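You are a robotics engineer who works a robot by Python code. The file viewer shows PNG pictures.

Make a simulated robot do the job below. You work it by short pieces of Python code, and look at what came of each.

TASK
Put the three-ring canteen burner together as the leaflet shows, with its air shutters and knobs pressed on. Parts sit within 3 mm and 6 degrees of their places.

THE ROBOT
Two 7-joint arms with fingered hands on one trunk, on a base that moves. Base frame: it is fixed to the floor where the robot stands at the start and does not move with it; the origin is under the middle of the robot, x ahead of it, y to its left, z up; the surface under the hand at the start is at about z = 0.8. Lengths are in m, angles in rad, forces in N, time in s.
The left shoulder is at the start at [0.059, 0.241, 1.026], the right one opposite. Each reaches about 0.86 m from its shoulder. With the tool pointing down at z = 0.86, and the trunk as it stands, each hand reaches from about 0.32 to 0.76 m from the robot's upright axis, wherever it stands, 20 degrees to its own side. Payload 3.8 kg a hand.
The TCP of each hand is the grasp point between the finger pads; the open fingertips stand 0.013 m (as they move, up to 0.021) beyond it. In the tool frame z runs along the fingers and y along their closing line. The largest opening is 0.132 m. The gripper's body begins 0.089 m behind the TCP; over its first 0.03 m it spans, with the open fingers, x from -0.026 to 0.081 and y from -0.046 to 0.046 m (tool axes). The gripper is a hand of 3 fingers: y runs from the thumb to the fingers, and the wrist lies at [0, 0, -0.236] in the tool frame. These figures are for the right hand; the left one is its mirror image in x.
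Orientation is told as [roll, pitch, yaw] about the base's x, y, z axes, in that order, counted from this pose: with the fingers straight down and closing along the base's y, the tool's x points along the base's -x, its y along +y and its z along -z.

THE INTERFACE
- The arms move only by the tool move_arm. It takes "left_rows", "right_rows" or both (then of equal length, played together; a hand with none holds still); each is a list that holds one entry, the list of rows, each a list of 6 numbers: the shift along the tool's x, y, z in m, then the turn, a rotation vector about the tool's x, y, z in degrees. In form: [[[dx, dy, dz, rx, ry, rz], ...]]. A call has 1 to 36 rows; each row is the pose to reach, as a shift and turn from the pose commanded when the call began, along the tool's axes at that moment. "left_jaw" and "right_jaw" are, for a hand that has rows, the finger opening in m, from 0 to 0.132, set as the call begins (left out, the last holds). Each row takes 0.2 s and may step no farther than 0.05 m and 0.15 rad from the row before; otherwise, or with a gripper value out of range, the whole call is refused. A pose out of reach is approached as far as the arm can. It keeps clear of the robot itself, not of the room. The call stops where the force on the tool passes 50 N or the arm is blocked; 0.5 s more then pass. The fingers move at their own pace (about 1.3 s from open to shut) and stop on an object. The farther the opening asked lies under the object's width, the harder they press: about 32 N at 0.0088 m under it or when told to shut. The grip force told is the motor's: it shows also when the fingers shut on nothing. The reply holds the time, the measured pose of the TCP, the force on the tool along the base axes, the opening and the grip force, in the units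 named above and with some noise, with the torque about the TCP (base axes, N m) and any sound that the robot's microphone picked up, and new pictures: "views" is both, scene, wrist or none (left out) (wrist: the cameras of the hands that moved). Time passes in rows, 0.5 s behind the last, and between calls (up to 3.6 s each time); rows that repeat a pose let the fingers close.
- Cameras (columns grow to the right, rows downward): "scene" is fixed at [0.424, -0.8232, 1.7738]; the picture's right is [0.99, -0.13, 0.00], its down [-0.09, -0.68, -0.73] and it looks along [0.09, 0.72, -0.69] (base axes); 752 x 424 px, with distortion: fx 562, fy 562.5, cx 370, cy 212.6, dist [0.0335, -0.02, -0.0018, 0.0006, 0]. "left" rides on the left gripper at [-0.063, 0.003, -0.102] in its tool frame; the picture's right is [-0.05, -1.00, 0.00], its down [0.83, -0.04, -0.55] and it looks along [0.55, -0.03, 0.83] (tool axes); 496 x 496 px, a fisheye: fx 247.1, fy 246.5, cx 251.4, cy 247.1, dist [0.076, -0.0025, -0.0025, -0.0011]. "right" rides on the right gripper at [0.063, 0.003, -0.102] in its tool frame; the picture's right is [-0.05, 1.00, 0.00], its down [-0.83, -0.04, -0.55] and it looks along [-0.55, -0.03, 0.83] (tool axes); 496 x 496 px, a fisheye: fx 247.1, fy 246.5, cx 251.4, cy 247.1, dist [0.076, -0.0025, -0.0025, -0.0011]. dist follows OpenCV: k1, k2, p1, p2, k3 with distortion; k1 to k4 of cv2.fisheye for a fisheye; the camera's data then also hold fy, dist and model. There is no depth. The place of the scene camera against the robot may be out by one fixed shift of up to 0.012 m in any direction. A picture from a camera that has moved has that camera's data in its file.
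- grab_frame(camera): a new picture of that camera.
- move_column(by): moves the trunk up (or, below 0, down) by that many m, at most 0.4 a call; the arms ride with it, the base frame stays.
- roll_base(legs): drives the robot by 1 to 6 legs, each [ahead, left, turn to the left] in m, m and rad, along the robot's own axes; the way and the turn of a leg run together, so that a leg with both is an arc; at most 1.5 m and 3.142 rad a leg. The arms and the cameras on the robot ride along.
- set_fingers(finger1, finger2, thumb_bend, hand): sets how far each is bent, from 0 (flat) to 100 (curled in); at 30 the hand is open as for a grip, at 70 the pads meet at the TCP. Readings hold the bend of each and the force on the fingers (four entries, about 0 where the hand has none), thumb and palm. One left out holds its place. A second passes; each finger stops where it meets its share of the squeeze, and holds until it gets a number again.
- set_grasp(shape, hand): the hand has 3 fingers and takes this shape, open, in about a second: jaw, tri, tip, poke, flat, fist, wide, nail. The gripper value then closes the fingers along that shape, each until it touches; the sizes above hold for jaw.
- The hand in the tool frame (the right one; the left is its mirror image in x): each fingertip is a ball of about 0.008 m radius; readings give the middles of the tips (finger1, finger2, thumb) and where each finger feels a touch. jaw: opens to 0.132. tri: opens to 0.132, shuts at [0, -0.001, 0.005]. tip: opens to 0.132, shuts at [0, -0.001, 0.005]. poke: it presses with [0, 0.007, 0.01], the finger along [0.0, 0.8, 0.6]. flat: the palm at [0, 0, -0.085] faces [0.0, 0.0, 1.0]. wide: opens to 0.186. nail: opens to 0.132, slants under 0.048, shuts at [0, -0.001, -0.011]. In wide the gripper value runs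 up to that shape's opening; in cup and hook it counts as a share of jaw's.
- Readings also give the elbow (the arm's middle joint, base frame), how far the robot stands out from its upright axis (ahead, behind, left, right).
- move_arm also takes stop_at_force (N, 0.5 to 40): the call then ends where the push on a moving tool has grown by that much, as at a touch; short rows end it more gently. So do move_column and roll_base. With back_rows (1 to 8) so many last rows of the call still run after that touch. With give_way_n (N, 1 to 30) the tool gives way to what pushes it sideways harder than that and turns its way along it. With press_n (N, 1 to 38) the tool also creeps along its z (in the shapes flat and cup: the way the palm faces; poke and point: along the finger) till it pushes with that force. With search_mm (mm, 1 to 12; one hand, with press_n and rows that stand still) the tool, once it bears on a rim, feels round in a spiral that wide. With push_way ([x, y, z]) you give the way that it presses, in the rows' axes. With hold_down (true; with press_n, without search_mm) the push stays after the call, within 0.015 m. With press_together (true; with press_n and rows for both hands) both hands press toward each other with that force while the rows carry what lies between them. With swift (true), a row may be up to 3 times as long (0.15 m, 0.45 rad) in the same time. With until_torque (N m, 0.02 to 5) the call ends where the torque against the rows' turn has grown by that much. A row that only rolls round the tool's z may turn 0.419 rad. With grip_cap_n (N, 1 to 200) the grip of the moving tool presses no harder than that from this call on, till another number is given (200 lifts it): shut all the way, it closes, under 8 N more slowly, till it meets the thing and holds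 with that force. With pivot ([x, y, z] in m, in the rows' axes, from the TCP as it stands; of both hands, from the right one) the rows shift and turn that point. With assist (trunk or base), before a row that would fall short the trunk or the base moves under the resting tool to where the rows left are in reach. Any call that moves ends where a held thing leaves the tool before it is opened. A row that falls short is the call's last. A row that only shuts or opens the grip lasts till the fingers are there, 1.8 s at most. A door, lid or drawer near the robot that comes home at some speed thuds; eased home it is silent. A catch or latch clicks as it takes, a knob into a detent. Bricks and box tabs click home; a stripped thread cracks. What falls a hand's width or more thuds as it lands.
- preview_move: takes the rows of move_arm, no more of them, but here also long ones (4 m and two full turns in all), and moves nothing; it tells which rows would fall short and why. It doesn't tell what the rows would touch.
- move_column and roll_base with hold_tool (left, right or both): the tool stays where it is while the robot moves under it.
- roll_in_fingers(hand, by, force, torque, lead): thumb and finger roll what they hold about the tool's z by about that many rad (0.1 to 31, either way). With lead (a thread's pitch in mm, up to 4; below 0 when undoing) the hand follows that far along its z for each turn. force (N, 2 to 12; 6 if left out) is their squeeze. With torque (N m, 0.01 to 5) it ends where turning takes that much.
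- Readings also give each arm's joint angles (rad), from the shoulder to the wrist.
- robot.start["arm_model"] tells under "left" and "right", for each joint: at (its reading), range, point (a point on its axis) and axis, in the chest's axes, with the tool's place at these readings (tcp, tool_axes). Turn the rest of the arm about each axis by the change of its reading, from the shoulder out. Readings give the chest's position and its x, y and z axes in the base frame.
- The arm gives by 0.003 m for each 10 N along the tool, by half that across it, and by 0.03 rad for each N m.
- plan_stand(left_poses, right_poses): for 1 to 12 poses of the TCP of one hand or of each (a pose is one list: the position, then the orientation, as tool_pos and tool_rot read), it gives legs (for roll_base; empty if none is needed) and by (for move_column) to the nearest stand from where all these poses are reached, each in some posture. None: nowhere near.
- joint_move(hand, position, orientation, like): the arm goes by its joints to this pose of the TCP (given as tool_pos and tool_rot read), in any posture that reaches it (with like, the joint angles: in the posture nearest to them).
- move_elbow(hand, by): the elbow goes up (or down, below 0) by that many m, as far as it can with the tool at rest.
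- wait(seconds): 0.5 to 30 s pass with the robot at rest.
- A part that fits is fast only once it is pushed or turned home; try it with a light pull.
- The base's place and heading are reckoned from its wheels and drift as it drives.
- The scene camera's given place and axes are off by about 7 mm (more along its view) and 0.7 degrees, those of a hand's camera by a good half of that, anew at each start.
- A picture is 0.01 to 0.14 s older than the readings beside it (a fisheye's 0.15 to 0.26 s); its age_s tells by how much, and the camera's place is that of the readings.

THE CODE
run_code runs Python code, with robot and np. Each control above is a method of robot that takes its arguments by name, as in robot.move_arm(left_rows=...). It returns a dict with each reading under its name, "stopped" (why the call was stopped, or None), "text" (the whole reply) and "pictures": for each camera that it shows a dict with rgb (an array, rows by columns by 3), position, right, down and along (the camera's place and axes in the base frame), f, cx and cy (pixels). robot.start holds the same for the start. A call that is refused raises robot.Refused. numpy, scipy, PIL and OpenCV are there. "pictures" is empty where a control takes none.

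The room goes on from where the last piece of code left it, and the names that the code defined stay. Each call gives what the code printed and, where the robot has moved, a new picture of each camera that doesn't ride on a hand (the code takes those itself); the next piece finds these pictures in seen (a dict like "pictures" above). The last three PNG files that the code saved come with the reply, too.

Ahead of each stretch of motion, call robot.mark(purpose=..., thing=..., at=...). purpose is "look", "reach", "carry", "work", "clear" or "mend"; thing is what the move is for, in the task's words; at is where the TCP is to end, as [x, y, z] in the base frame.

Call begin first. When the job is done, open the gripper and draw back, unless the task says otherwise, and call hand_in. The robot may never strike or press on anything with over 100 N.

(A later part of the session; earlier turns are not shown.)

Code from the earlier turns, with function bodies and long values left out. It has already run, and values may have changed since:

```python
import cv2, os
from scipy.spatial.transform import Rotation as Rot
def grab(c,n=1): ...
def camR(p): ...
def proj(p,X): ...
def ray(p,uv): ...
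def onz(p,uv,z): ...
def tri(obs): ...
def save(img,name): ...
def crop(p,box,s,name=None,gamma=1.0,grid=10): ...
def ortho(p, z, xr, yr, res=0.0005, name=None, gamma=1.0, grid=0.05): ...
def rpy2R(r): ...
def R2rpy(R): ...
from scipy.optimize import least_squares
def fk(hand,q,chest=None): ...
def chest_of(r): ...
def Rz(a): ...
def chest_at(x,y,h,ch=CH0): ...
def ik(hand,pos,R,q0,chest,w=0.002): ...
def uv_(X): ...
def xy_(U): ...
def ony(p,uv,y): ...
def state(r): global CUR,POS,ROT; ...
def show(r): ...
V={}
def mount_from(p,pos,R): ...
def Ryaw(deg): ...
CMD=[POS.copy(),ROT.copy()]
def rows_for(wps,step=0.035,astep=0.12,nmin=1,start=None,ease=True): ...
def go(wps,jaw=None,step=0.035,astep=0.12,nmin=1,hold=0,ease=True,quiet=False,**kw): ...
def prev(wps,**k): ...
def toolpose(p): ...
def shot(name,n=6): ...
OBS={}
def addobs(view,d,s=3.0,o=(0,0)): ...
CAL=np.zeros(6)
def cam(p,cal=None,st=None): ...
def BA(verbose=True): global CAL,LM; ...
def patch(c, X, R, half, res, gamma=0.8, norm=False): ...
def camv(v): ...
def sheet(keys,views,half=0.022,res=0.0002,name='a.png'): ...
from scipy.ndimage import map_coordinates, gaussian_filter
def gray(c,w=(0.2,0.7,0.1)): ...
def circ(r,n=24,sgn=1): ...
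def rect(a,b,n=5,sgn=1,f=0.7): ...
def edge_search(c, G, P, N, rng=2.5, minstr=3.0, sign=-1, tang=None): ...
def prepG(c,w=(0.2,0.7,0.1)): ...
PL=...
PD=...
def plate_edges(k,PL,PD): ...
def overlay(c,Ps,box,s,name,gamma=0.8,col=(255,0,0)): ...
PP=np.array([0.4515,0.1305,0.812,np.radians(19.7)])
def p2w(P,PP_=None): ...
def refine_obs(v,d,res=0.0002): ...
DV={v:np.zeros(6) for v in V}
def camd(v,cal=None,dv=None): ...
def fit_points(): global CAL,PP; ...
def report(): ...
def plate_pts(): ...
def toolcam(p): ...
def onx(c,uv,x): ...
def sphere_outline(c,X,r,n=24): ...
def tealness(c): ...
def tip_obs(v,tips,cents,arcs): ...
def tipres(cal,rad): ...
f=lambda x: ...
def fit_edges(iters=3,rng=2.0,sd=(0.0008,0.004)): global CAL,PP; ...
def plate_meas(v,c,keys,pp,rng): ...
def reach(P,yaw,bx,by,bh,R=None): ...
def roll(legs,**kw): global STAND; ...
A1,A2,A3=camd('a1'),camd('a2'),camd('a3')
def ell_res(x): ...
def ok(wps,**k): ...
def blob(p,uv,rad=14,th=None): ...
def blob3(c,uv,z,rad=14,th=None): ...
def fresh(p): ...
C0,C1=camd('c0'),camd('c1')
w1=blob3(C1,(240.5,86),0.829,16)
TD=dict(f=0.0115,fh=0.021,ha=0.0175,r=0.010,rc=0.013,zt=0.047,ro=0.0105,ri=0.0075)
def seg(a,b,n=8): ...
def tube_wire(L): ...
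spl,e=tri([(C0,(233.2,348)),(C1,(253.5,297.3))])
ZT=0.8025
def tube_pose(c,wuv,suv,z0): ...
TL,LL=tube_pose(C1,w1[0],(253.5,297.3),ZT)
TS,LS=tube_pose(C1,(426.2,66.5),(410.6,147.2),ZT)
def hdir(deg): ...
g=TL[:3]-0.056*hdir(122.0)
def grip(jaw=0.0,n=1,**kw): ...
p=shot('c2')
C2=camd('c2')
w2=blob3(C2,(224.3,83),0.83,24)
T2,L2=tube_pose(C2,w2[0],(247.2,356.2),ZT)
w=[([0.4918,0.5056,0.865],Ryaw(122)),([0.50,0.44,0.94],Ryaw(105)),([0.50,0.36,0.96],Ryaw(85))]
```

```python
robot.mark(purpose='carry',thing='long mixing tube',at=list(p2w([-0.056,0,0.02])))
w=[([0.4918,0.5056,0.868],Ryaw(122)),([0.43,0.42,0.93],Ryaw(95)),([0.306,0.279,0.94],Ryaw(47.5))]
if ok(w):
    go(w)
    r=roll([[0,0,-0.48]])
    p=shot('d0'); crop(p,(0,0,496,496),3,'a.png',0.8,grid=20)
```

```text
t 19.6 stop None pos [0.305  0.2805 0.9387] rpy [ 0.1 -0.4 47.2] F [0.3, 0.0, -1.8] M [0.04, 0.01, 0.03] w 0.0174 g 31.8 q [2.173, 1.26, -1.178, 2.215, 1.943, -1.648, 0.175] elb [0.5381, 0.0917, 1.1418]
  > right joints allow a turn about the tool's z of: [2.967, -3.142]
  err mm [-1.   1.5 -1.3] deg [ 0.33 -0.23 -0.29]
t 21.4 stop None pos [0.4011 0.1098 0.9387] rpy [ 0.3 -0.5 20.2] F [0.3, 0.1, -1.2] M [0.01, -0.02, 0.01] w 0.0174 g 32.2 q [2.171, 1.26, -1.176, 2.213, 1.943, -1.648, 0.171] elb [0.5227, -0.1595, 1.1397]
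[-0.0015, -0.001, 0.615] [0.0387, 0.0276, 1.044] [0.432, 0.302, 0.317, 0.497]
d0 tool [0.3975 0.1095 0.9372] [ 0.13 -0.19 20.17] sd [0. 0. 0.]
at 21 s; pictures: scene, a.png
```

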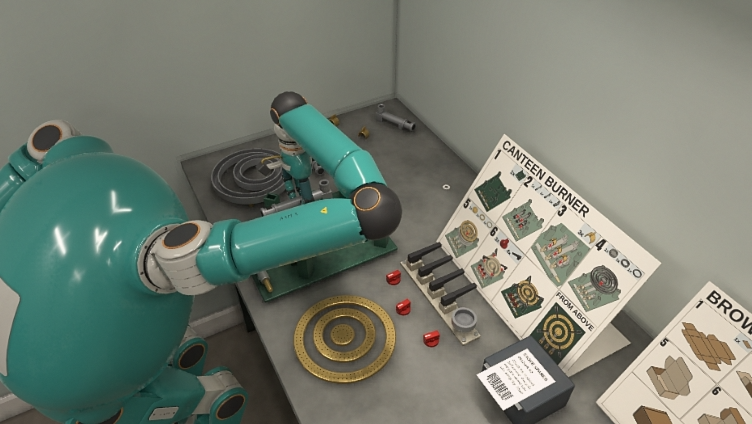

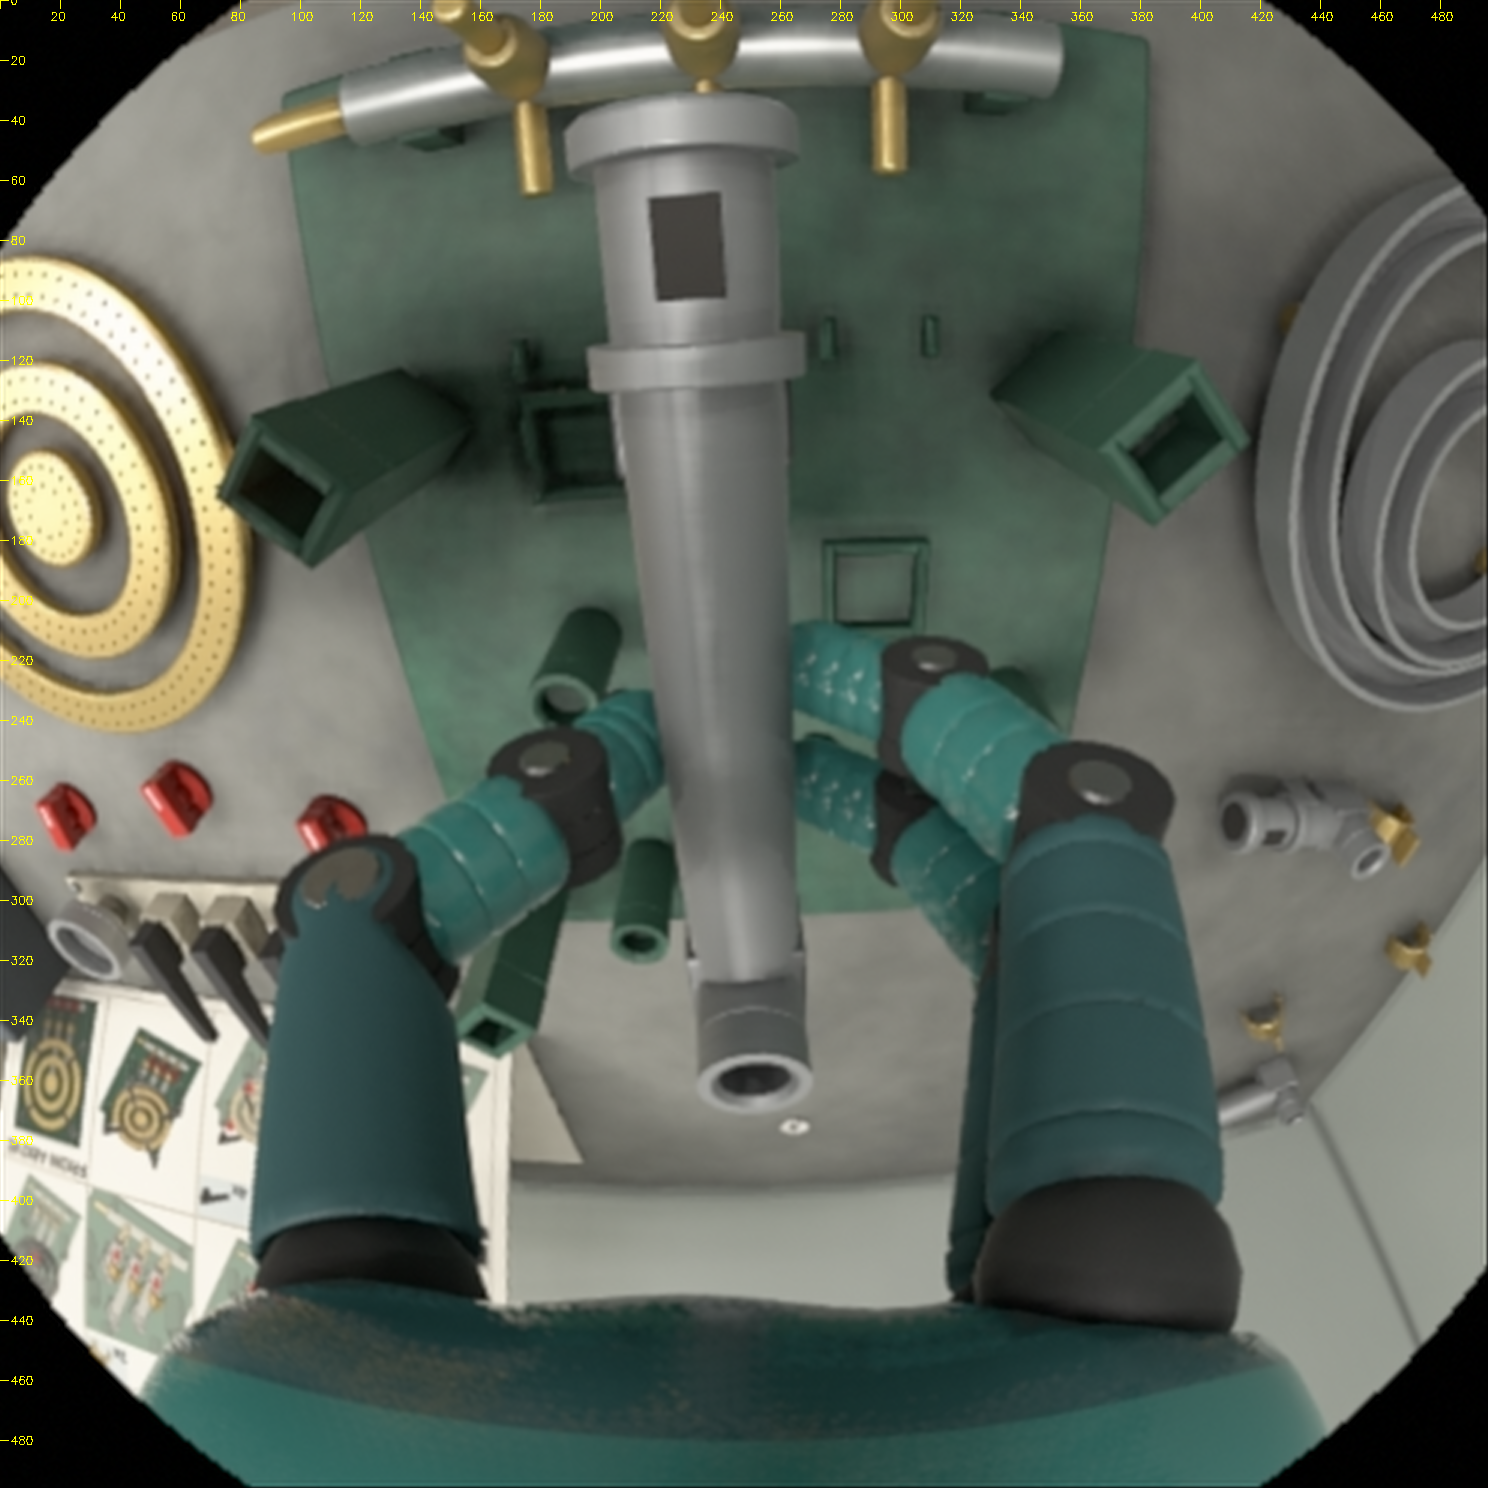

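```python
def sample(c,uv):
    return np.stack([map_coordinates(c['rgb'][...,i],[uv[:,1],uv[:,0]],order=1,mode='nearest') for i in range(3)],1)
def isgreen(col):
    s=col.sum(1)+1; return ((col[:,1]-col[:,0])/s>0.035)&((col[:,1]-col[:,2])/s>0.022)&((col[:,1]-col[:,0])/s<0.2)
def pose_mat(x): return Rot.from_rotvec(x[3:6]).as_matrix(),np.array(x[:3])
PKEYS=list(PL)
def locate_plate(v,pp0=None,keys=None,rngs=(6,4,2.5,2,1.5),tilt_sd=0.004,z_sd=0.0015,verbose=True):
    c=camd(v); G=prepG(V[v]); pp0=PP if pp0 is None else pp0; keys=keys or PKEYS
    E=[plate_edges(k,PL,PD) for k in keys]; P=np.vstack([e[0] for e in E]); N=np.vstack([e[1] for e in E])
    x=np.r_[pp0,0,0]
    def W(x): 
        R=Rot.from_rotvec([x[4],x[5],0]).as_matrix()@Rz(x[3]); return P@R.T+x[:3],N@R.T
    for rng in rngs:
        Pw,Nw=W(x); facing=np.sum((c['position']-Pw)*Nw,1)/np.linalg.norm(c['position']-Pw,axis=1)
        q,n,st,k=edge_search(c,G,Pw,Nw,rng,3); k&=(facing>0.08)&isgreen(sample(c,q-n*1.5))
        f=lambda x: np.r_[np.sum((proj(c,W(x)[0][k])-q[k])*n[k],1),(x[2]-pp0[2])/z_sd*0.6,x[4:6]/tilt_sd*0.6]
        s=least_squares(f,x,loss='cauchy',f_scale=max(0.4,rng/5),x_scale=0.001); x=s.x
    if verbose: print('plate',v,x[:3].round(4),np.degrees(x[3:]).round(2),'n',k.sum(),'mad',np.median(abs(s.fun)).round(2))
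    return x
def ppts(x,keys=None):
    P=np.vstack([plate_edges(k,PL,PD)[0] for k in (keys or PKEYS)])
    return P@(Rot.from_rotvec([x[4],x[5],0]).as_matrix()@Rz(x[3])).T+x[:3]
D0=camd('d0'); x=locate_plate('d0')
overlay(D0,ppts(x),(60,90,430,360),4.2,'a.png',0.7);
crop(V['d0'],(160,0,340,180),8,'b.png',0.7); crop(V['d0'],(210,290,290,380),12,'c.png',0.7);
```

```text
plate d0 [0.4469 0.1253 0.8123] [19.41 -0.25  0.38] n 129 mad 0.27
at 21 s; pictures: a.png, b.png, c.png
```

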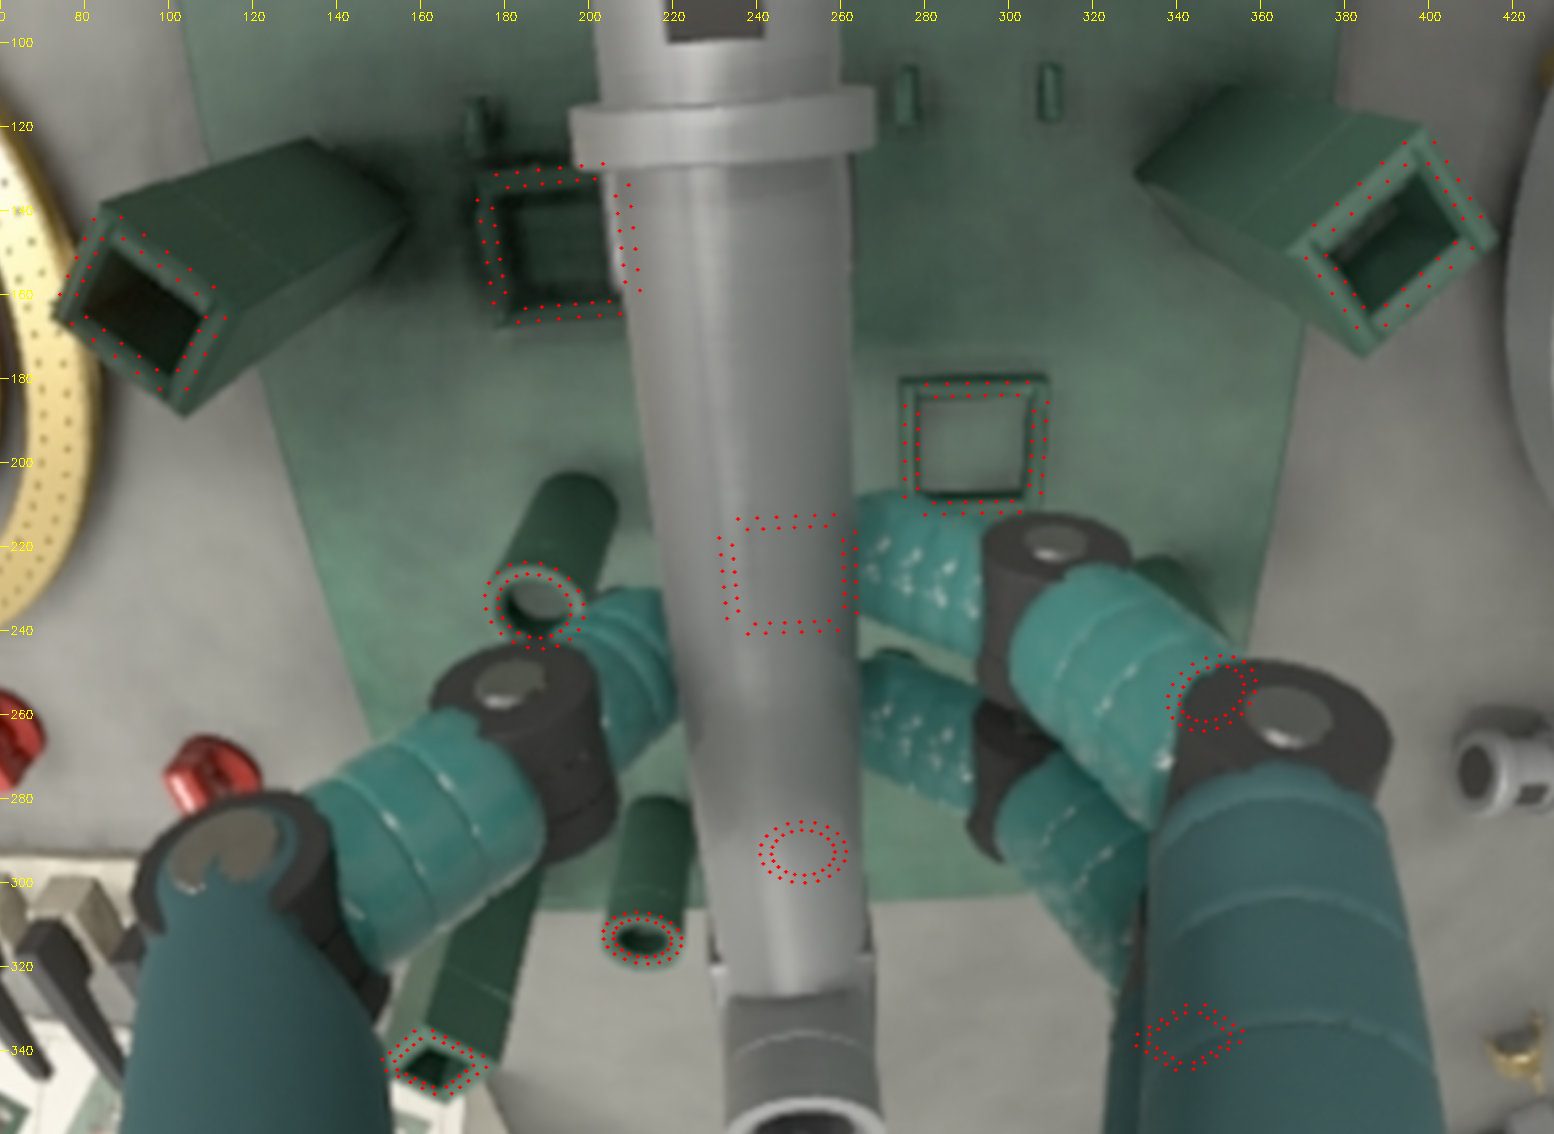

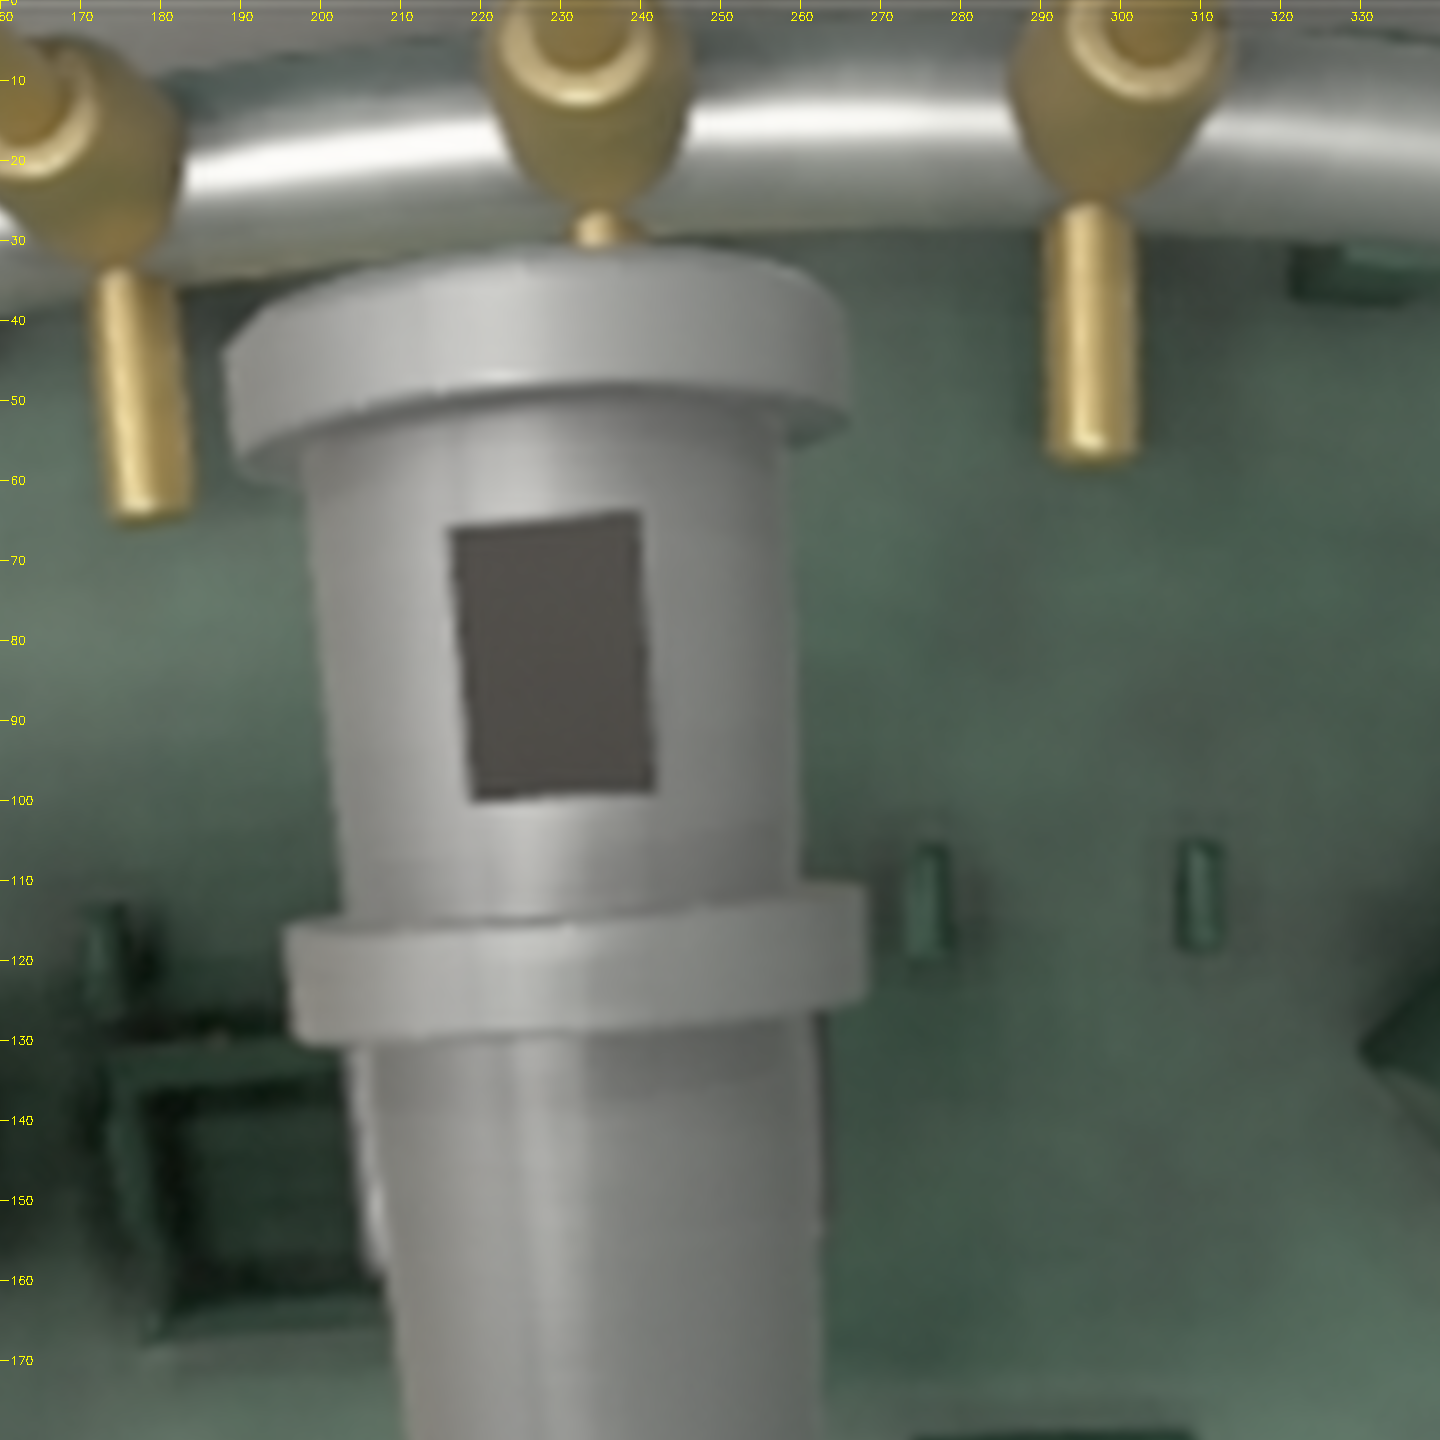

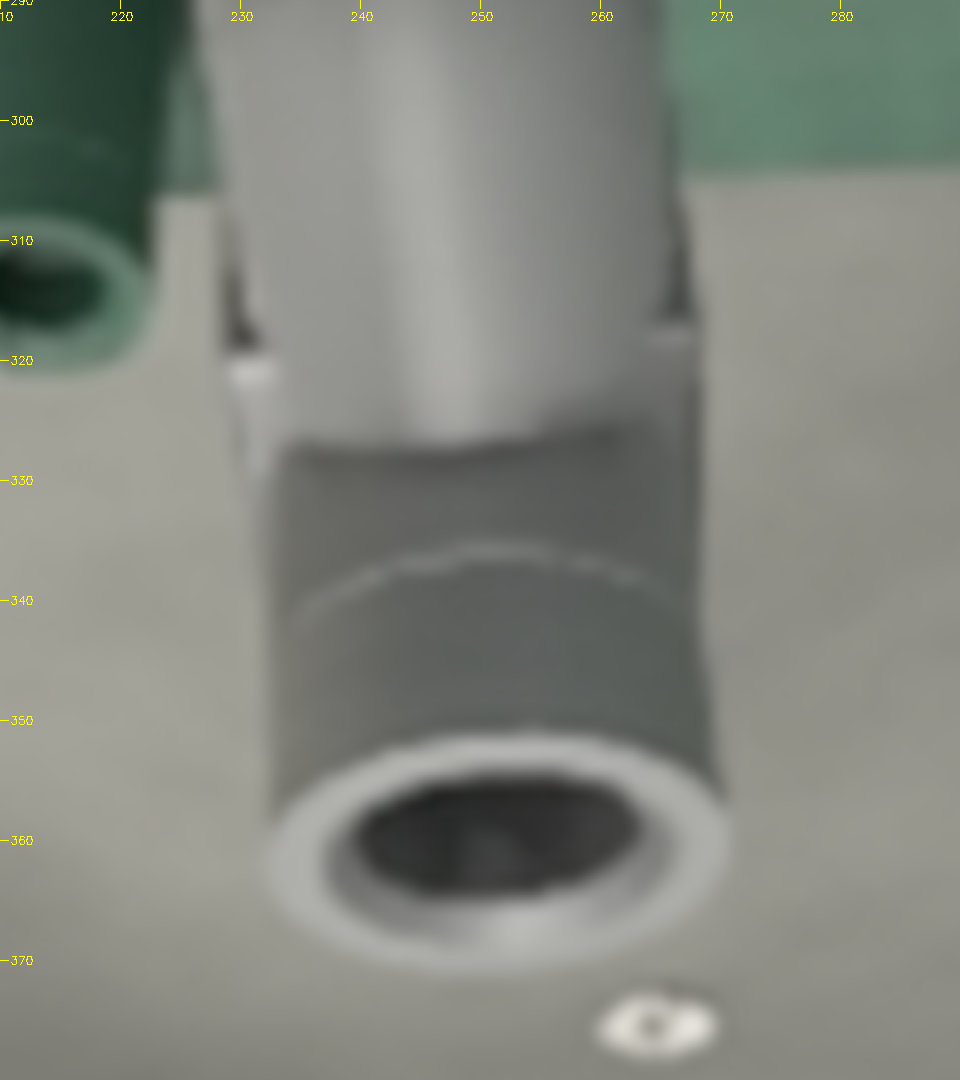

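```python
def pol(r,a): return np.array([r*np.cos(np.radians(a)),r*np.sin(np.radians(a))])
aL=180-np.degrees(np.arcsin(44/54)); aR=180+np.degrees(np.arcsin(44/94))
PL.update(sM=pol(0,0),sL=pol(.054,aL),sR=pol(.094,aR),rM=pol(.054,aL-125),rN=pol(.054,aL+125),rL=pol(.094,aR-125),rFR=pol(.094,aR+125),pNR=pol(.135,225),pNL=pol(.135,135),pFL=pol(.135,45),pFR=pol(.135,-45))
PTS={'d0':[('pNL',(-1,-1),(330,131)),('pNR',(-1,1),(157.7,142))],'a3':[]}
def refit_all(vs,iters=3):
    global CAL
    dk=['zs','zr','si','so','ri','ro','pa','pb','pw']
    for it in range(iters):
        M={}
        for v in vs:
            c=camd(v); G=prepG(V[v]); x=PX[v]; R=Rot.from_rotvec([x[4],x[5],0]).as_matrix()@Rz(x[3])
            E=[plate_edges(k,PL,PD) for k in PKEYS]; Pw=np.vstack([e[0] for e in E])@R.T+x[:3]; Nw=np.vstack([e[1] for e in E])@R.T
            facing=np.sum((c['position']-Pw)*Nw,1)/np.linalg.norm(c['position']-Pw,axis=1)
            q,n,st,k=edge_search(c,G,Pw,Nw,1.8,3); k&=(facing>0.1)&isgreen(sample(c,q-n*1.5)); M[v]=(c,q,n,k)
        def f(y):
            pd=dict(PD); pd.update(zip(dk,y[:len(dk)])); P=np.vstack([plate_edges(k,PL,pd)[0] for k in PKEYS]); res=[]
            for i,v in enumerate(vs):
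                x=y[len(dk)+6*i:][:6]; c,q,n,k=M[v]; R=Rot.from_rotvec([x[4],x[5],0]).as_matrix()@Rz(x[3])
                res+=[np.sum((proj(c,P[k]@R.T+x[:3])-q[k])*n[k],1),x[4:6]/0.01*0.5]
            res.append([(pd['so']-pd['si']-0.003)*20000,(pd['pw']-0.003)*3000])
            return np.concatenate(res)
        s=least_squares(f,np.r_[[PD[k] for k in dk],np.ravel([PX[v] for v in vs])],loss='cauchy',f_scale=0.4,x_scale=0.001,max_nfev=20)
        PD.update(zip(dk,s.x[:len(dk)]))
        for i,v in enumerate(vs): PX[v]=s.x[len(dk)+6*i:][:6]
    print({k:round(float(v)*1000,1) for k,v in PD.items()},np.median(abs(s.fun)))
    for v in vs: print(v,PX[v][:3].round(4),np.degrees(PX[v][3:]).round(2))
for v in DV: DV[v]=np.zeros(6)
PD.update(zs=0.007)
PX={v:locate_plate(v) for v in ['start','a1','a2','a3','d0']}
refit_all(list(PX))
def w2p(X,x): return (np.asarray(X)-x[:3])@(Rot.from_rotvec([x[4],x[5],0]).as_matrix()@Rz(x[3]))
def px2w(P,x): return np.asarray(P,float)@(Rot.from_rotvec([x[4],x[5],0]).as_matrix()@Rz(x[3])).T+x[:3]
def pcam(v):
    c=camd(v); x=PX[v]; R=Rot.from_rotvec([x[4],x[5],0]).as_matrix()@Rz(x[3]); c['position']=w2p(c['position'],x)
    for k in ['right','down','along']: c[k]=c[k]@R
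    return c
print('post foot',tri([(pcam('d0'),(330,131)),(pcam('a2'),(271,123))]),onz(pcam('d0'),[(330,131),(157.7,142)],0))
print('ribs',onz(pcam('d0'),[(276,105.7),(276,120),(309.8,105),(309.8,118.8),(173.3,113),(174,127)],0.006).round(4))
print('jet',tri([(pcam('d0'),(296.5,57)),(pcam('a2'),(288,60.5))]))
print('spindle',tri([(pcam(v),uv) for v,uv in OBS['tL'].items()]))
print('corner',tri([(pcam(v),uv) for v,uv in OBS['cNL'].items()]))
```

```text
plate start [0.4514 0.1288 0.8098] [19.8   1.38  0.11] n 138 mad 0.2
plate a1 [0.4502 0.1215 0.8119] [19.25 -0.35  0.  ] n 183 mad 0.31
plate a2 [0.4525 0.125  0.813 ] [ 2.014e+01 -1.000e-02  1.100e-01] n 205 mad 0.31
plate a3 [0.4509 0.1254 0.8136] [19.53 -0.11  0.06] n 69 mad 0.14
plate d0 [0.4473 0.1258 0.813 ] [19.64  0.57  0.25] n 117 mad 0.41
{'zs': 9.2, 'zr': 49.3, 'zp': 82.2, 'si': 13.6, 'so': 15.6, 'ri': 7.5, 'ro': 10.0, 'pa': 10.6, 'pb': 7.5, 'pw': 3.0, 'e0': -205.6, 'e1': 125.2, 'e2': 125.1} 0.18984152043625163
start [0.4489 0.126  0.812 ] [19.61  0.07  0.4 ]
a1 [0.4494 0.1212 0.8129] [19.26 -0.44  0.24]
a2 [0.4517 0.1252 0.8137] [20.12  0.08  0.44]
a3 [0.4524 0.1272 0.8146] [19.66  0.91 -0.75]
d0 [0.4469 0.1252 0.8128] [19.53 -0.14  0.33]
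post foot (array([-0.0913559 ,  0.07833052,  0.00104571]), [array([-0.5,  0.8]), array([ 0.7, -0.3])]) [[-0.0919492   0.07906394  0.        ]
 [-0.09020972 -0.07874266  0.        ]]
ribs [[-0.1143  0.0295  0.006 ]
 [-0.1022  0.0293  0.006 ]
 [-0.115   0.0582  0.006 ]
 [-0.1031  0.0585  0.006 ]
 [-0.1148 -0.058   0.006 ]
 [-0.1025 -0.0591  0.006 ]]
jet (array([-0.15412066,  0.04491399,  0.01970316]), [array([ 0.5, -1.5]), array([-1. ,  0.6])])
spindle (array([-0.18559483,  0.04493733,  0.07655765]), [array([-0.1,  0.1]), array([-0.1,  0. ]), array([ 0. , -0.2])])
corner (array([-0.20383606,  0.12430822,  0.00145758]), [array([-0. , -0.2]), array([ 1. , -0.6]), array([-0.6, -0.2]), array([0.2, 0.7])])
at 21 s; pictures: none, as the robot has not moved
```

```python
TD.update(ww=0.004,wl=0.006,c0=0.0108,c1=0.0160,L=0.132,hw=0.0275,ro=0.0105,r=0.011,rc=0.0142)
def tube_edges(td,cpos,parts=('win','rim','sil','col','nsil')):
    L=td['L']; P=[];N=[];T=[]
    def add(p,n,t): P.append(p);N.append(n);T.append(t)
    if 'win' in parts:
        for k in np.linspace(-.7,.7,6):
            for s in (1,-1):
                add([-L+s*td['wl'],k*td['ww'],td['hw']],[s,0,0],[0,1,0]); add([-L+k*td['wl'],s*td['ww'],td['hw']],[0,s,0],[1,0,0])
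    if 'rim' in parts:
        for a in np.arange(0,6.28,0.2618):
            d=np.array([np.cos(a),np.sin(a),0]); add(d*td['ro']+[0,0,td['zt']],d,[-d[1],d[0],0])
    def sil(r,xs):
        d=np.array([cpos[1],cpos[2]-td['ha']]); D=np.linalg.norm(d); a0=np.arctan2(d[1],d[0]); da=np.arccos(r/D)
        for a in (a0+da,a0-da):
            n=np.array([0,np.cos(a),np.sin(a)])
            for x in xs: add(n*r+[x,0,td['ha']],n,[1,0,0])
    if 'sil' in parts: sil(td['r'],np.r_[np.linspace(-L-0.006,-L+0.008,5),np.linspace(-L+0.033,-0.02,14)] if L>0.07 else np.linspace(-L-0.006,-L+0.008,5))
    if 'col' in parts:
        sil(td['rc'],[-L-0.0145,-L-0.0125,-L+0.0125,-L+0.0145])
        for a in np.radians(np.linspace(-60,60,7)):
            n=np.array([0,np.sin(a),np.cos(a)]); t=[0,n[2],-n[1]]
            add(n*td['rc']+[-L-td['c1'],0,td['ha']],[-1,0,0],t); add(n*td['rc']+[-L+td['c1'],0,td['ha']],[1,0,0],t)
    if 'nsil' in parts:
        d=np.array(cpos[:2]); D=np.linalg.norm(d)
        if D>0.03:
            a0=np.arctan2(d[1],d[0]); da=np.arccos(td['ro']/D)
            for a in (a0+da,a0-da):
                n=np.array([np.cos(a),np.sin(a),0])
                for z in np.linspace(0.032,td['zt']-0.003,4): add(n*td['ro']+[0,0,z],n,[0,0,1])
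    return np.array(P,float),np.array(N,float),np.array(T,float)
def rgb_search(c,P,N,T,rng,minstr=4):
    # colour-aware edge search of either polarity
    uv=proj(c,P); t=proj(c,P+T*1e-4)-uv; t/=np.linalg.norm(t,axis=1,keepdims=True)+1e-12
    n=np.stack([-t[:,1],t[:,0]],1); n*=np.sign(np.sum((proj(c,P+N*1e-4)-uv)*n,1)+1e-15)[:,None]
    s=np.arange(-rng-0.6,rng+0.601,0.1); g=0
    for ch in range(3):
        pr=0
        for k in (-0.8,0,0.8):
            q=uv[:,None]+n[:,None]*s[None,:,None]+t[:,None]*k
            pr=pr+map_coordinates(c['rgb'][...,ch],[q[...,1],q[...,0]],order=3,mode='nearest')/3
        g=g+(pr[:,12:]-pr[:,:-12])**2/3
    g=np.sqrt(g); ss=s[6:-6]; i=np.argmax(g*np.exp(-0.5*(ss/(rng*1.0))**2),1); ar=np.arange(len(i))
    for it in range(10):
        up=g[ar,np.minimum(i+1,len(ss)-1)]>g[ar,i]; dn=g[ar,np.maximum(i-1,0)]>g[ar,i]; i=i+up*1-(dn&~up)*1
    st=g[ar,i]; k=(i>0)&(i<len(ss)-1)&(st>minstr)&(uv>2).all(1)&(uv<493).all(1)
    return uv+n*ss[i][:,None],n,st,k
def toR(x): return Rot.from_rotvec([x[4],x[5],0]).as_matrix()@Rz(x[3])
def init_pts(c,x0,pts,prior):
    x0=np.array(x0,float); Pm=np.array([p for p,u in pts],float); U=np.array([u for p,u in pts],float)
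    s=least_squares(lambda x: np.r_[(proj(c,px2w(Pm,x))-U).ravel(),(x-x0)/np.array(prior)*0.5],x0,x_scale=0.001); return s.x
def kp(td): return [(-td['L'],0,td['hw']),(0,0,td['zt'])]
XT={}
XT['c1']=init_pts(C1,np.r_[TL,0,0],zip(kp(TD),[w1[0],(253.5,297.3)]).__iter__().__class__ and list(zip(kp(TD),[w1[0],(253.5,297.3)])),[1,1,.002,1,1e-4,1e-4])
XT['c2']=init_pts(C2,np.r_[T2,0,0],list(zip(kp(TD),[w2[0],(247.2,356.2)])),[1,1,.002,1,1e-4,1e-4])
XT['d0']=init_pts(D0,np.r_[V['d0']['tp']+0.058*hdir(20)-[0,0,0.017],np.radians(20),0,0],list(zip(kp(TD),[(229.2,82.3),(251.6,361)])),[1,1,.002,1,1e-2,1e-2])
XT['s1']=np.r_[TS,0,0]
def fit_tubes(items,dk,iters=(3,2,1.5)):
    for rng in iters:
        M=[]
        for key,c,L,lev in items:
            td=dict(TD,L=TD['L']-L); x=XT[key]; cp=w2p(c['position'],x); P,N,T=tube_edges(td,cp); R=toR(x)
            q,n,st,k=rgb_search(c,px2w(P,x),N@R.T,T@R.T,rng); M.append((q,n,k,cp))
        def f(y):
            td0=dict(TD); td0.update(zip(dk,y[:len(dk)])); res=[]; zs=[]
            for i,(key,c,L,lev) in enumerate(items):
                x=y[len(dk)+6*i:][:6]; q,n,k,cp=M[i]; P=tube_edges(dict(td0,L=td0['L']-L),cp)[0]
                res.append(np.sum((proj(c,px2w(P[k],x))-q[k])*n[k],1))
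                if lev: res.append(x[4:6]/0.004*0.5); zs.append(x[2])
            if len(zs)>1: res.append((np.array(zs)-np.mean(zs))/0.0003*0.5)
            res.append([(td0[k]-TD[k])/0.005 for k in dk])
            return np.concatenate(res)
        s=least_squares(f,np.r_[[TD[k] for k in dk],np.ravel([XT[i[0]] for i in items])],loss='soft_l1',f_scale=0.4,x_scale=0.001,max_nfev=25)
        TD.update(zip(dk,s.x[:len(dk)]))
        for i,it in enumerate(items): XT[it[0]]=s.x[len(dk)+6*i:][:6]
    if dk: print({k:round(float(v)*1000,1) for k,v in TD.items()})
    print('mad',np.median(abs(s.fun)).round(2),len(s.fun))
    for it in items: print(it[0],XT[it[0]][:3].round(4),np.degrees(XT[it[0]][3:]).round(2))
C1,C2,D0=camd('c1'),camd('c2'),camd('d0')
fit_tubes([('c1',C1,0,1),('c2',C2,0,1),('d0',D0,0,0),('s1',C1,0.0831,1)],['ww','wl','c1','L','ha','ro','r','rc','zt'])
def tube_ov(c,x,dL=0): return px2w(tube_edges(dict(TD,L=TD['L']-dL),w2p(c['position'],x))[0],x)
save(np.hstack([overlay(D0,tube_ov(D0,XT['d0']),(180,20,290,380),4,None),overlay(C2,tube_ov(C2,XT['c2']),(180,20,290,380),4,None),overlay(C1,[tube_ov(C1,XT['c1']),tube_ov(C1,XT['s1'],0.0831)],(200,20,450,380),4,None)]),'a.png')
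```

```text
Traceback (most recent call last):
  File "code34", line 80, in <module>
    fit_tubes([('c1',C1,0,1),('c2',C2,0,1),('d0',D0,0,0),('s1',C1,0.0831,1)],['ww','wl','c1','L','ha','ro','r','rc','zt'])
    ~~~~~~~~~^^^^^^^^^^^^^^^^^^^^^^^^^^^^^^^^^^^^^^^^^^^^^^^^^^^^^^^^^^^^^^^^^^^^^^^^^^^^^^^^^^^^^^^^^^^^^^^^^^^^^^^^^^^^^
  File "code34", line 73, in fit_tubes
    s=least_squares(f,np.r_[[TD[k] for k in dk],np.ravel([XT[i[0]] for i in items])],loss='soft_l1',f_scale=0.4,x_scale=0.001,max_nfev=25)
  File "code34", line 68, in f
    res.append(np.sum((proj(c,px2w(P[k],x))-q[k])*n[k],1))
                                   ~^^^
IndexError: boolean index did not match indexed array along axis 0; size of axis is 116 but size of corresponding boolean axis is 88
at 21 s; pictures: none, as the robot has not moved
```

```python
from scipy.optimize import least_squares as _ls
class _S: pass
def least_squares(f,x0,x_scale=1.0,**kw):
    if 'bounds' in kw or x_scale==1.0: return _ls(f,x0,**kw)
    x0=np.array(x0,float); s=_ls(lambda d:f(x0+d*x_scale),np.zeros(len(x0)),diff_step=None,**kw)
    s.x=x0+s.x*x_scale; s.jac=s.jac/x_scale; return s
print({k:(v[:3].round(4),np.degrees(v[3:]).round(1)) for k,v in XT.items()})
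fit_tubes([('c1',C1,0,1),('c2',C2,0,1),('d0',D0,0,0),('s1',C1,0.0831,1)],['ww','wl','c1','L','ha','ro','r','rc','zt'])
def tube_ov(c,x,dL=0): return px2w(tube_edges(dict(TD,L=TD['L']-dL),w2p(c['position'],x))[0],x)
save(np.hstack([overlay(D0,tube_ov(D0,XT['d0']),(180,20,290,380),4,None),overlay(C2,tube_ov(C2,XT['c2']),(180,20,290,380),4,None),overlay(C1,[tube_ov(C1,XT['c1']),tube_ov(C1,XT['s1'],0.0831)],(200,20,450,380),4,None)]),'a.png')
```

```text
{'c1': (array([0.4618, 0.5552, 0.8031]), array([122.,  -0.,  -0.])), 'c2': (array([0.4635, 0.5545, 0.8019]), array([121.9,   0. ,   0. ])), 'd0': (array([0.4506, 0.1295, 0.9213]), array([20.2, -0. ,  0. ])), 's1': (array([0.4389, 0.4202, 0.8025]), array([101.,   0.,   0.]))}
{'f': 12.0, 'fh': 24.0, 'ha': 16.5, 'r': 11.2, 'rc': 14.2, 'zt': 45.4, 'ro': 11.0, 'ri': 7.5, 'ww': 4.0, 'wl': 6.0, 'c0': 10.8, 'c1': 16.2, 'L': 133.8, 'hw': 27.5}
mad 0.13 415
c1 [0.4609 0.5568 0.8032] [1.2191e+02 7.0000e-02 1.0000e-02]
c2 [0.4627 0.5561 0.8025] [ 1.2171e+02 -1.9000e-01  4.0000e-02]
d0 [0.4531 0.1277 0.922 ] [19.72 -2.93 -0.91]
s1 [0.4377 0.4201 0.8031] [1.0276e+02 2.0000e-02 9.0000e-02]
at 21 s; pictures: a.png
```

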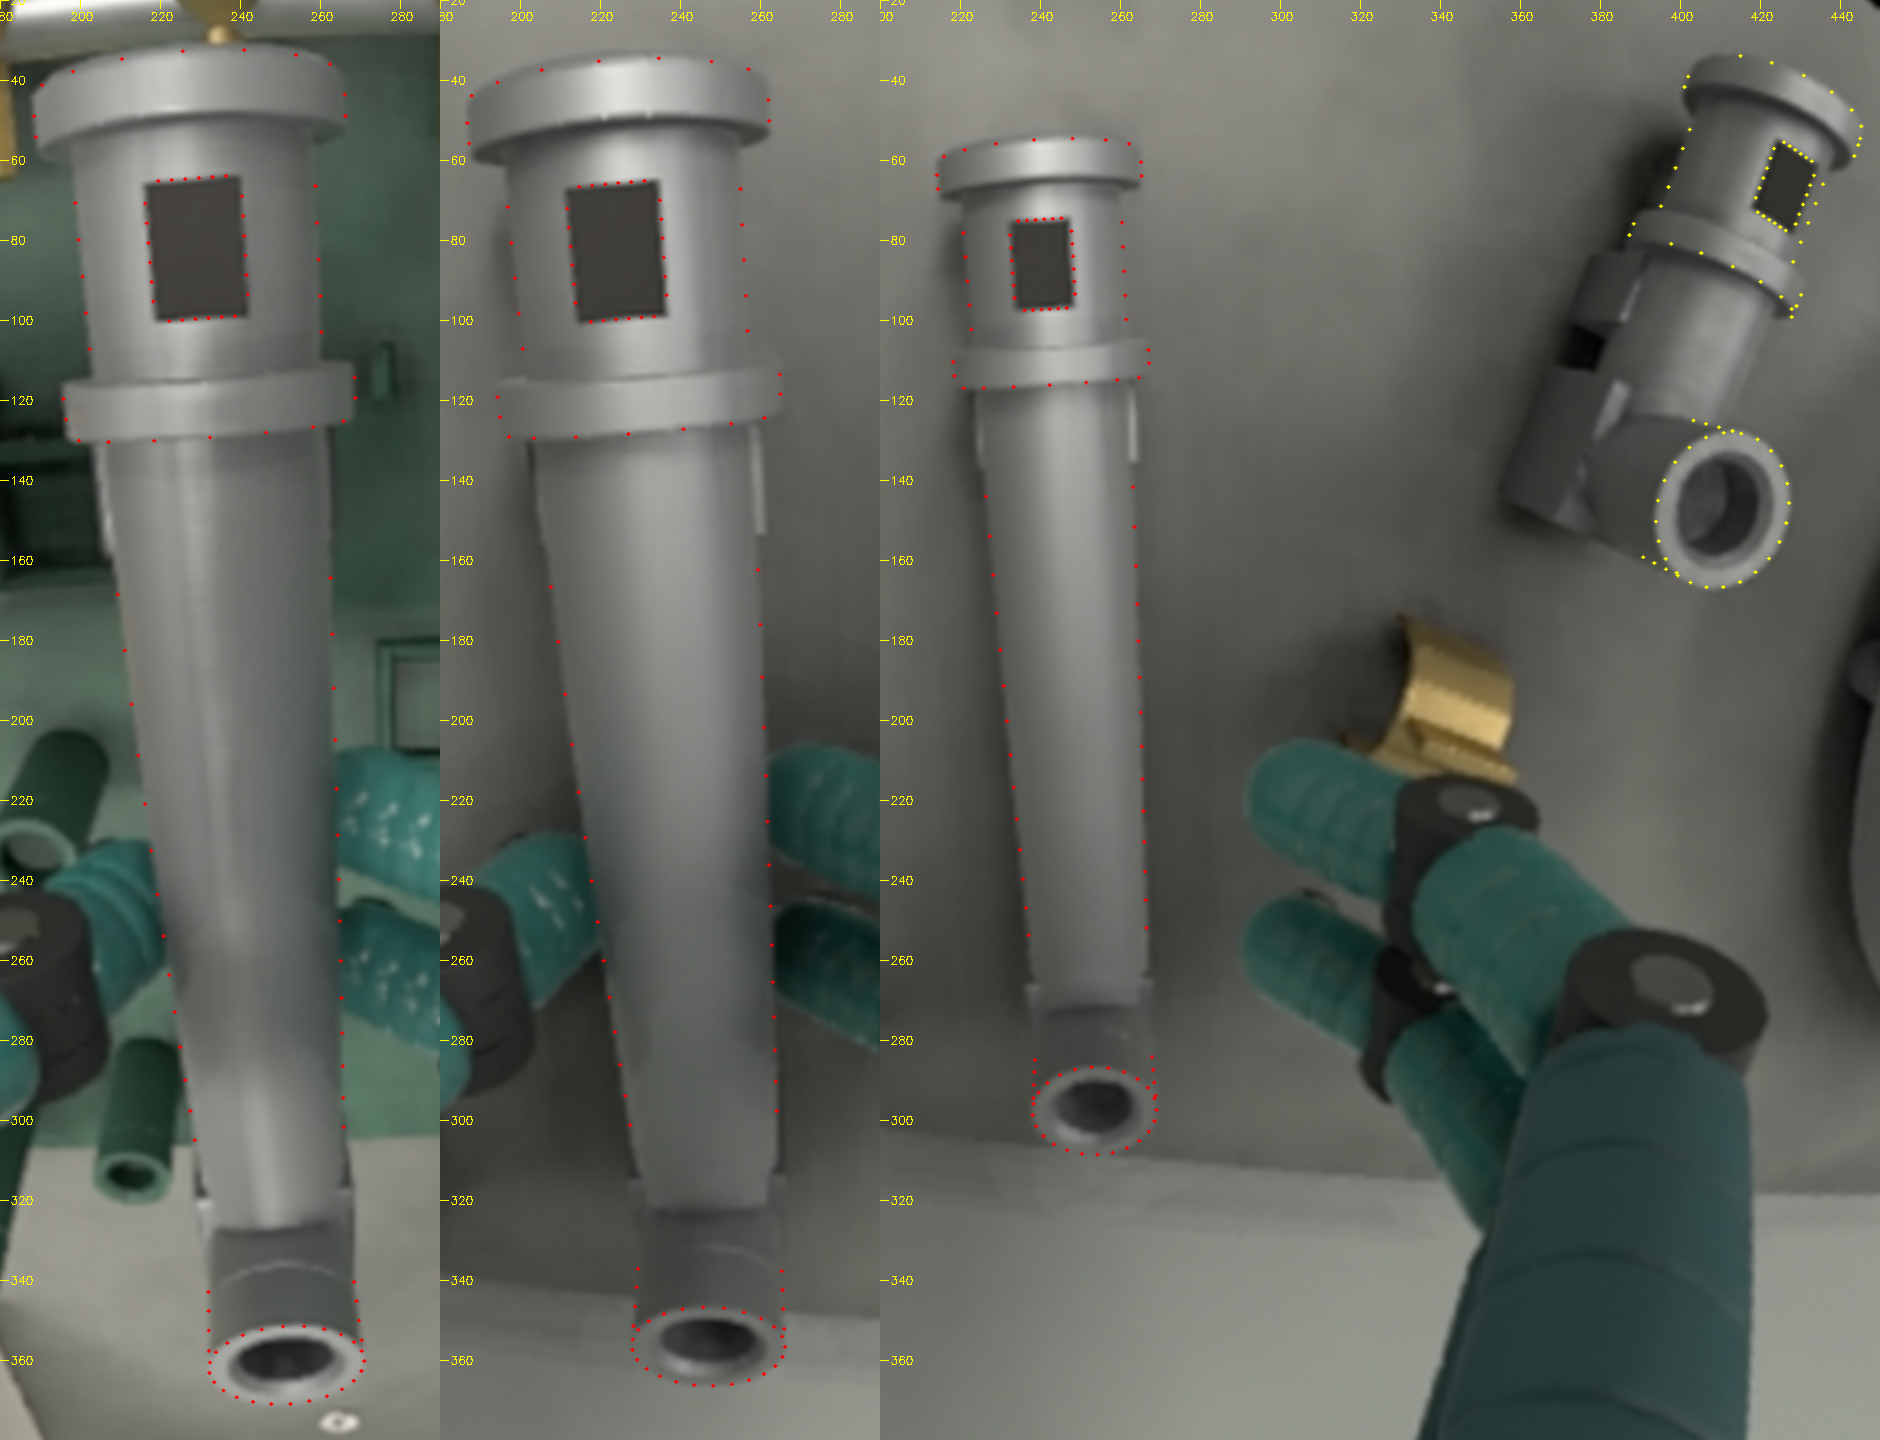

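```python
def inhand(v,x):
    p=V[v]; return p['tR'].T@(x[:3]-p['tp']),p['tR'].T@toR(x)
def tool_for(ih,pos,R):
    Rt=R@ih[1].T; return np.asarray(pos)-Rt@ih[0],Rt
def ptarget(x,P,yaw=0):
    # target in the plate's frame; the plate is taken as level
    return p2w(P,x[:4]),Rz(x[3]+np.radians(yaw))
def lev(v,x=None):
    # level plate pose that agrees with the fit near the given view's tool
    x=PX[v] if x is None else x
    return x
IH=inhand('d0',XT['d0']); print(IH[0])
fresh(V['d0']); PP=PX['d0'][:4].copy()
t=tool_for(IH,*ptarget(PP,[0,0,0.014])); print(t[0],np.degrees(R2rpy(t[1])))
if ok([t]):
    go([t],step=0.03,hold=1); p=shot('d1')
    PX['d1']=locate_plate('d1'); D1=camd('d1')
    def objpose(v,ih):
        p=V[v]; pos=p['tp']+p['tR']@ih[0]; R=p['tR']@ih[1]; yaw=np.arctan2(R[1,0],R[0,0]); rv=Rot.from_matrix(R@Rz(-yaw)).as_rotvec()
        yaw+=rv[2]; rv=Rot.from_matrix(R@Rz(-yaw)).as_rotvec()
        return np.r_[pos,yaw,rv[:2]]
    XT['d1']=objpose('d1',IH); fit_tubes([('d1',D1,0,0)],[])
    print('foot in plate',w2p(XT['d1'][:3],PX['d1']).round(4),'saddle',w2p(px2w([-0.11,0,0],XT['d1']),PX['d1']).round(4))
    overlay(D1,[ppts(PX['d1']),tube_ov(D1,XT['d1'])],(0,0,496,440),3.2,'a.png',0.7);
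```

```text
[-0.05841592 -0.00218652  0.01541877]
[0.39141248 0.10646808 0.8419288 ] [ 3.19604863 -0.34844538 19.96058743]
t 22.6 stop None pos [0.3934 0.106  0.8439] rpy [ 3.4 -0.5 20.1] F [2.0, 0.7, 3.4] M [-0.02, 0.03, 0.01] w 0.0174 g 31.6 q [1.957, 1.269, -1.248, 2.347, 1.681, -1.461, 0.225] elb [0.5294, -0.1715, 1.0928]
  > right joints allow a turn about the tool's z of: [2.793, -3.142]
  err mm [ 2.  -0.5  2. ] deg [ 0.21 -0.04  0.15]
d1 tool [0.3913 0.1067 0.8444] [ 3.39 -0.39 20.09] sd [0. 0. 0.]
plate d1 [0.449  0.1242 0.8137] [19.66 -0.2   0.56] n 90 mad 0.3
mad 0.15 112
d1 [0.446  0.1254 0.8258] [19.52 -1.11  3.74]
foot in plate [-0.0025  0.0021  0.012 ] saddle [-0.1123  0.0024  0.0183]
at 23 s; pictures: scene, a.png
```

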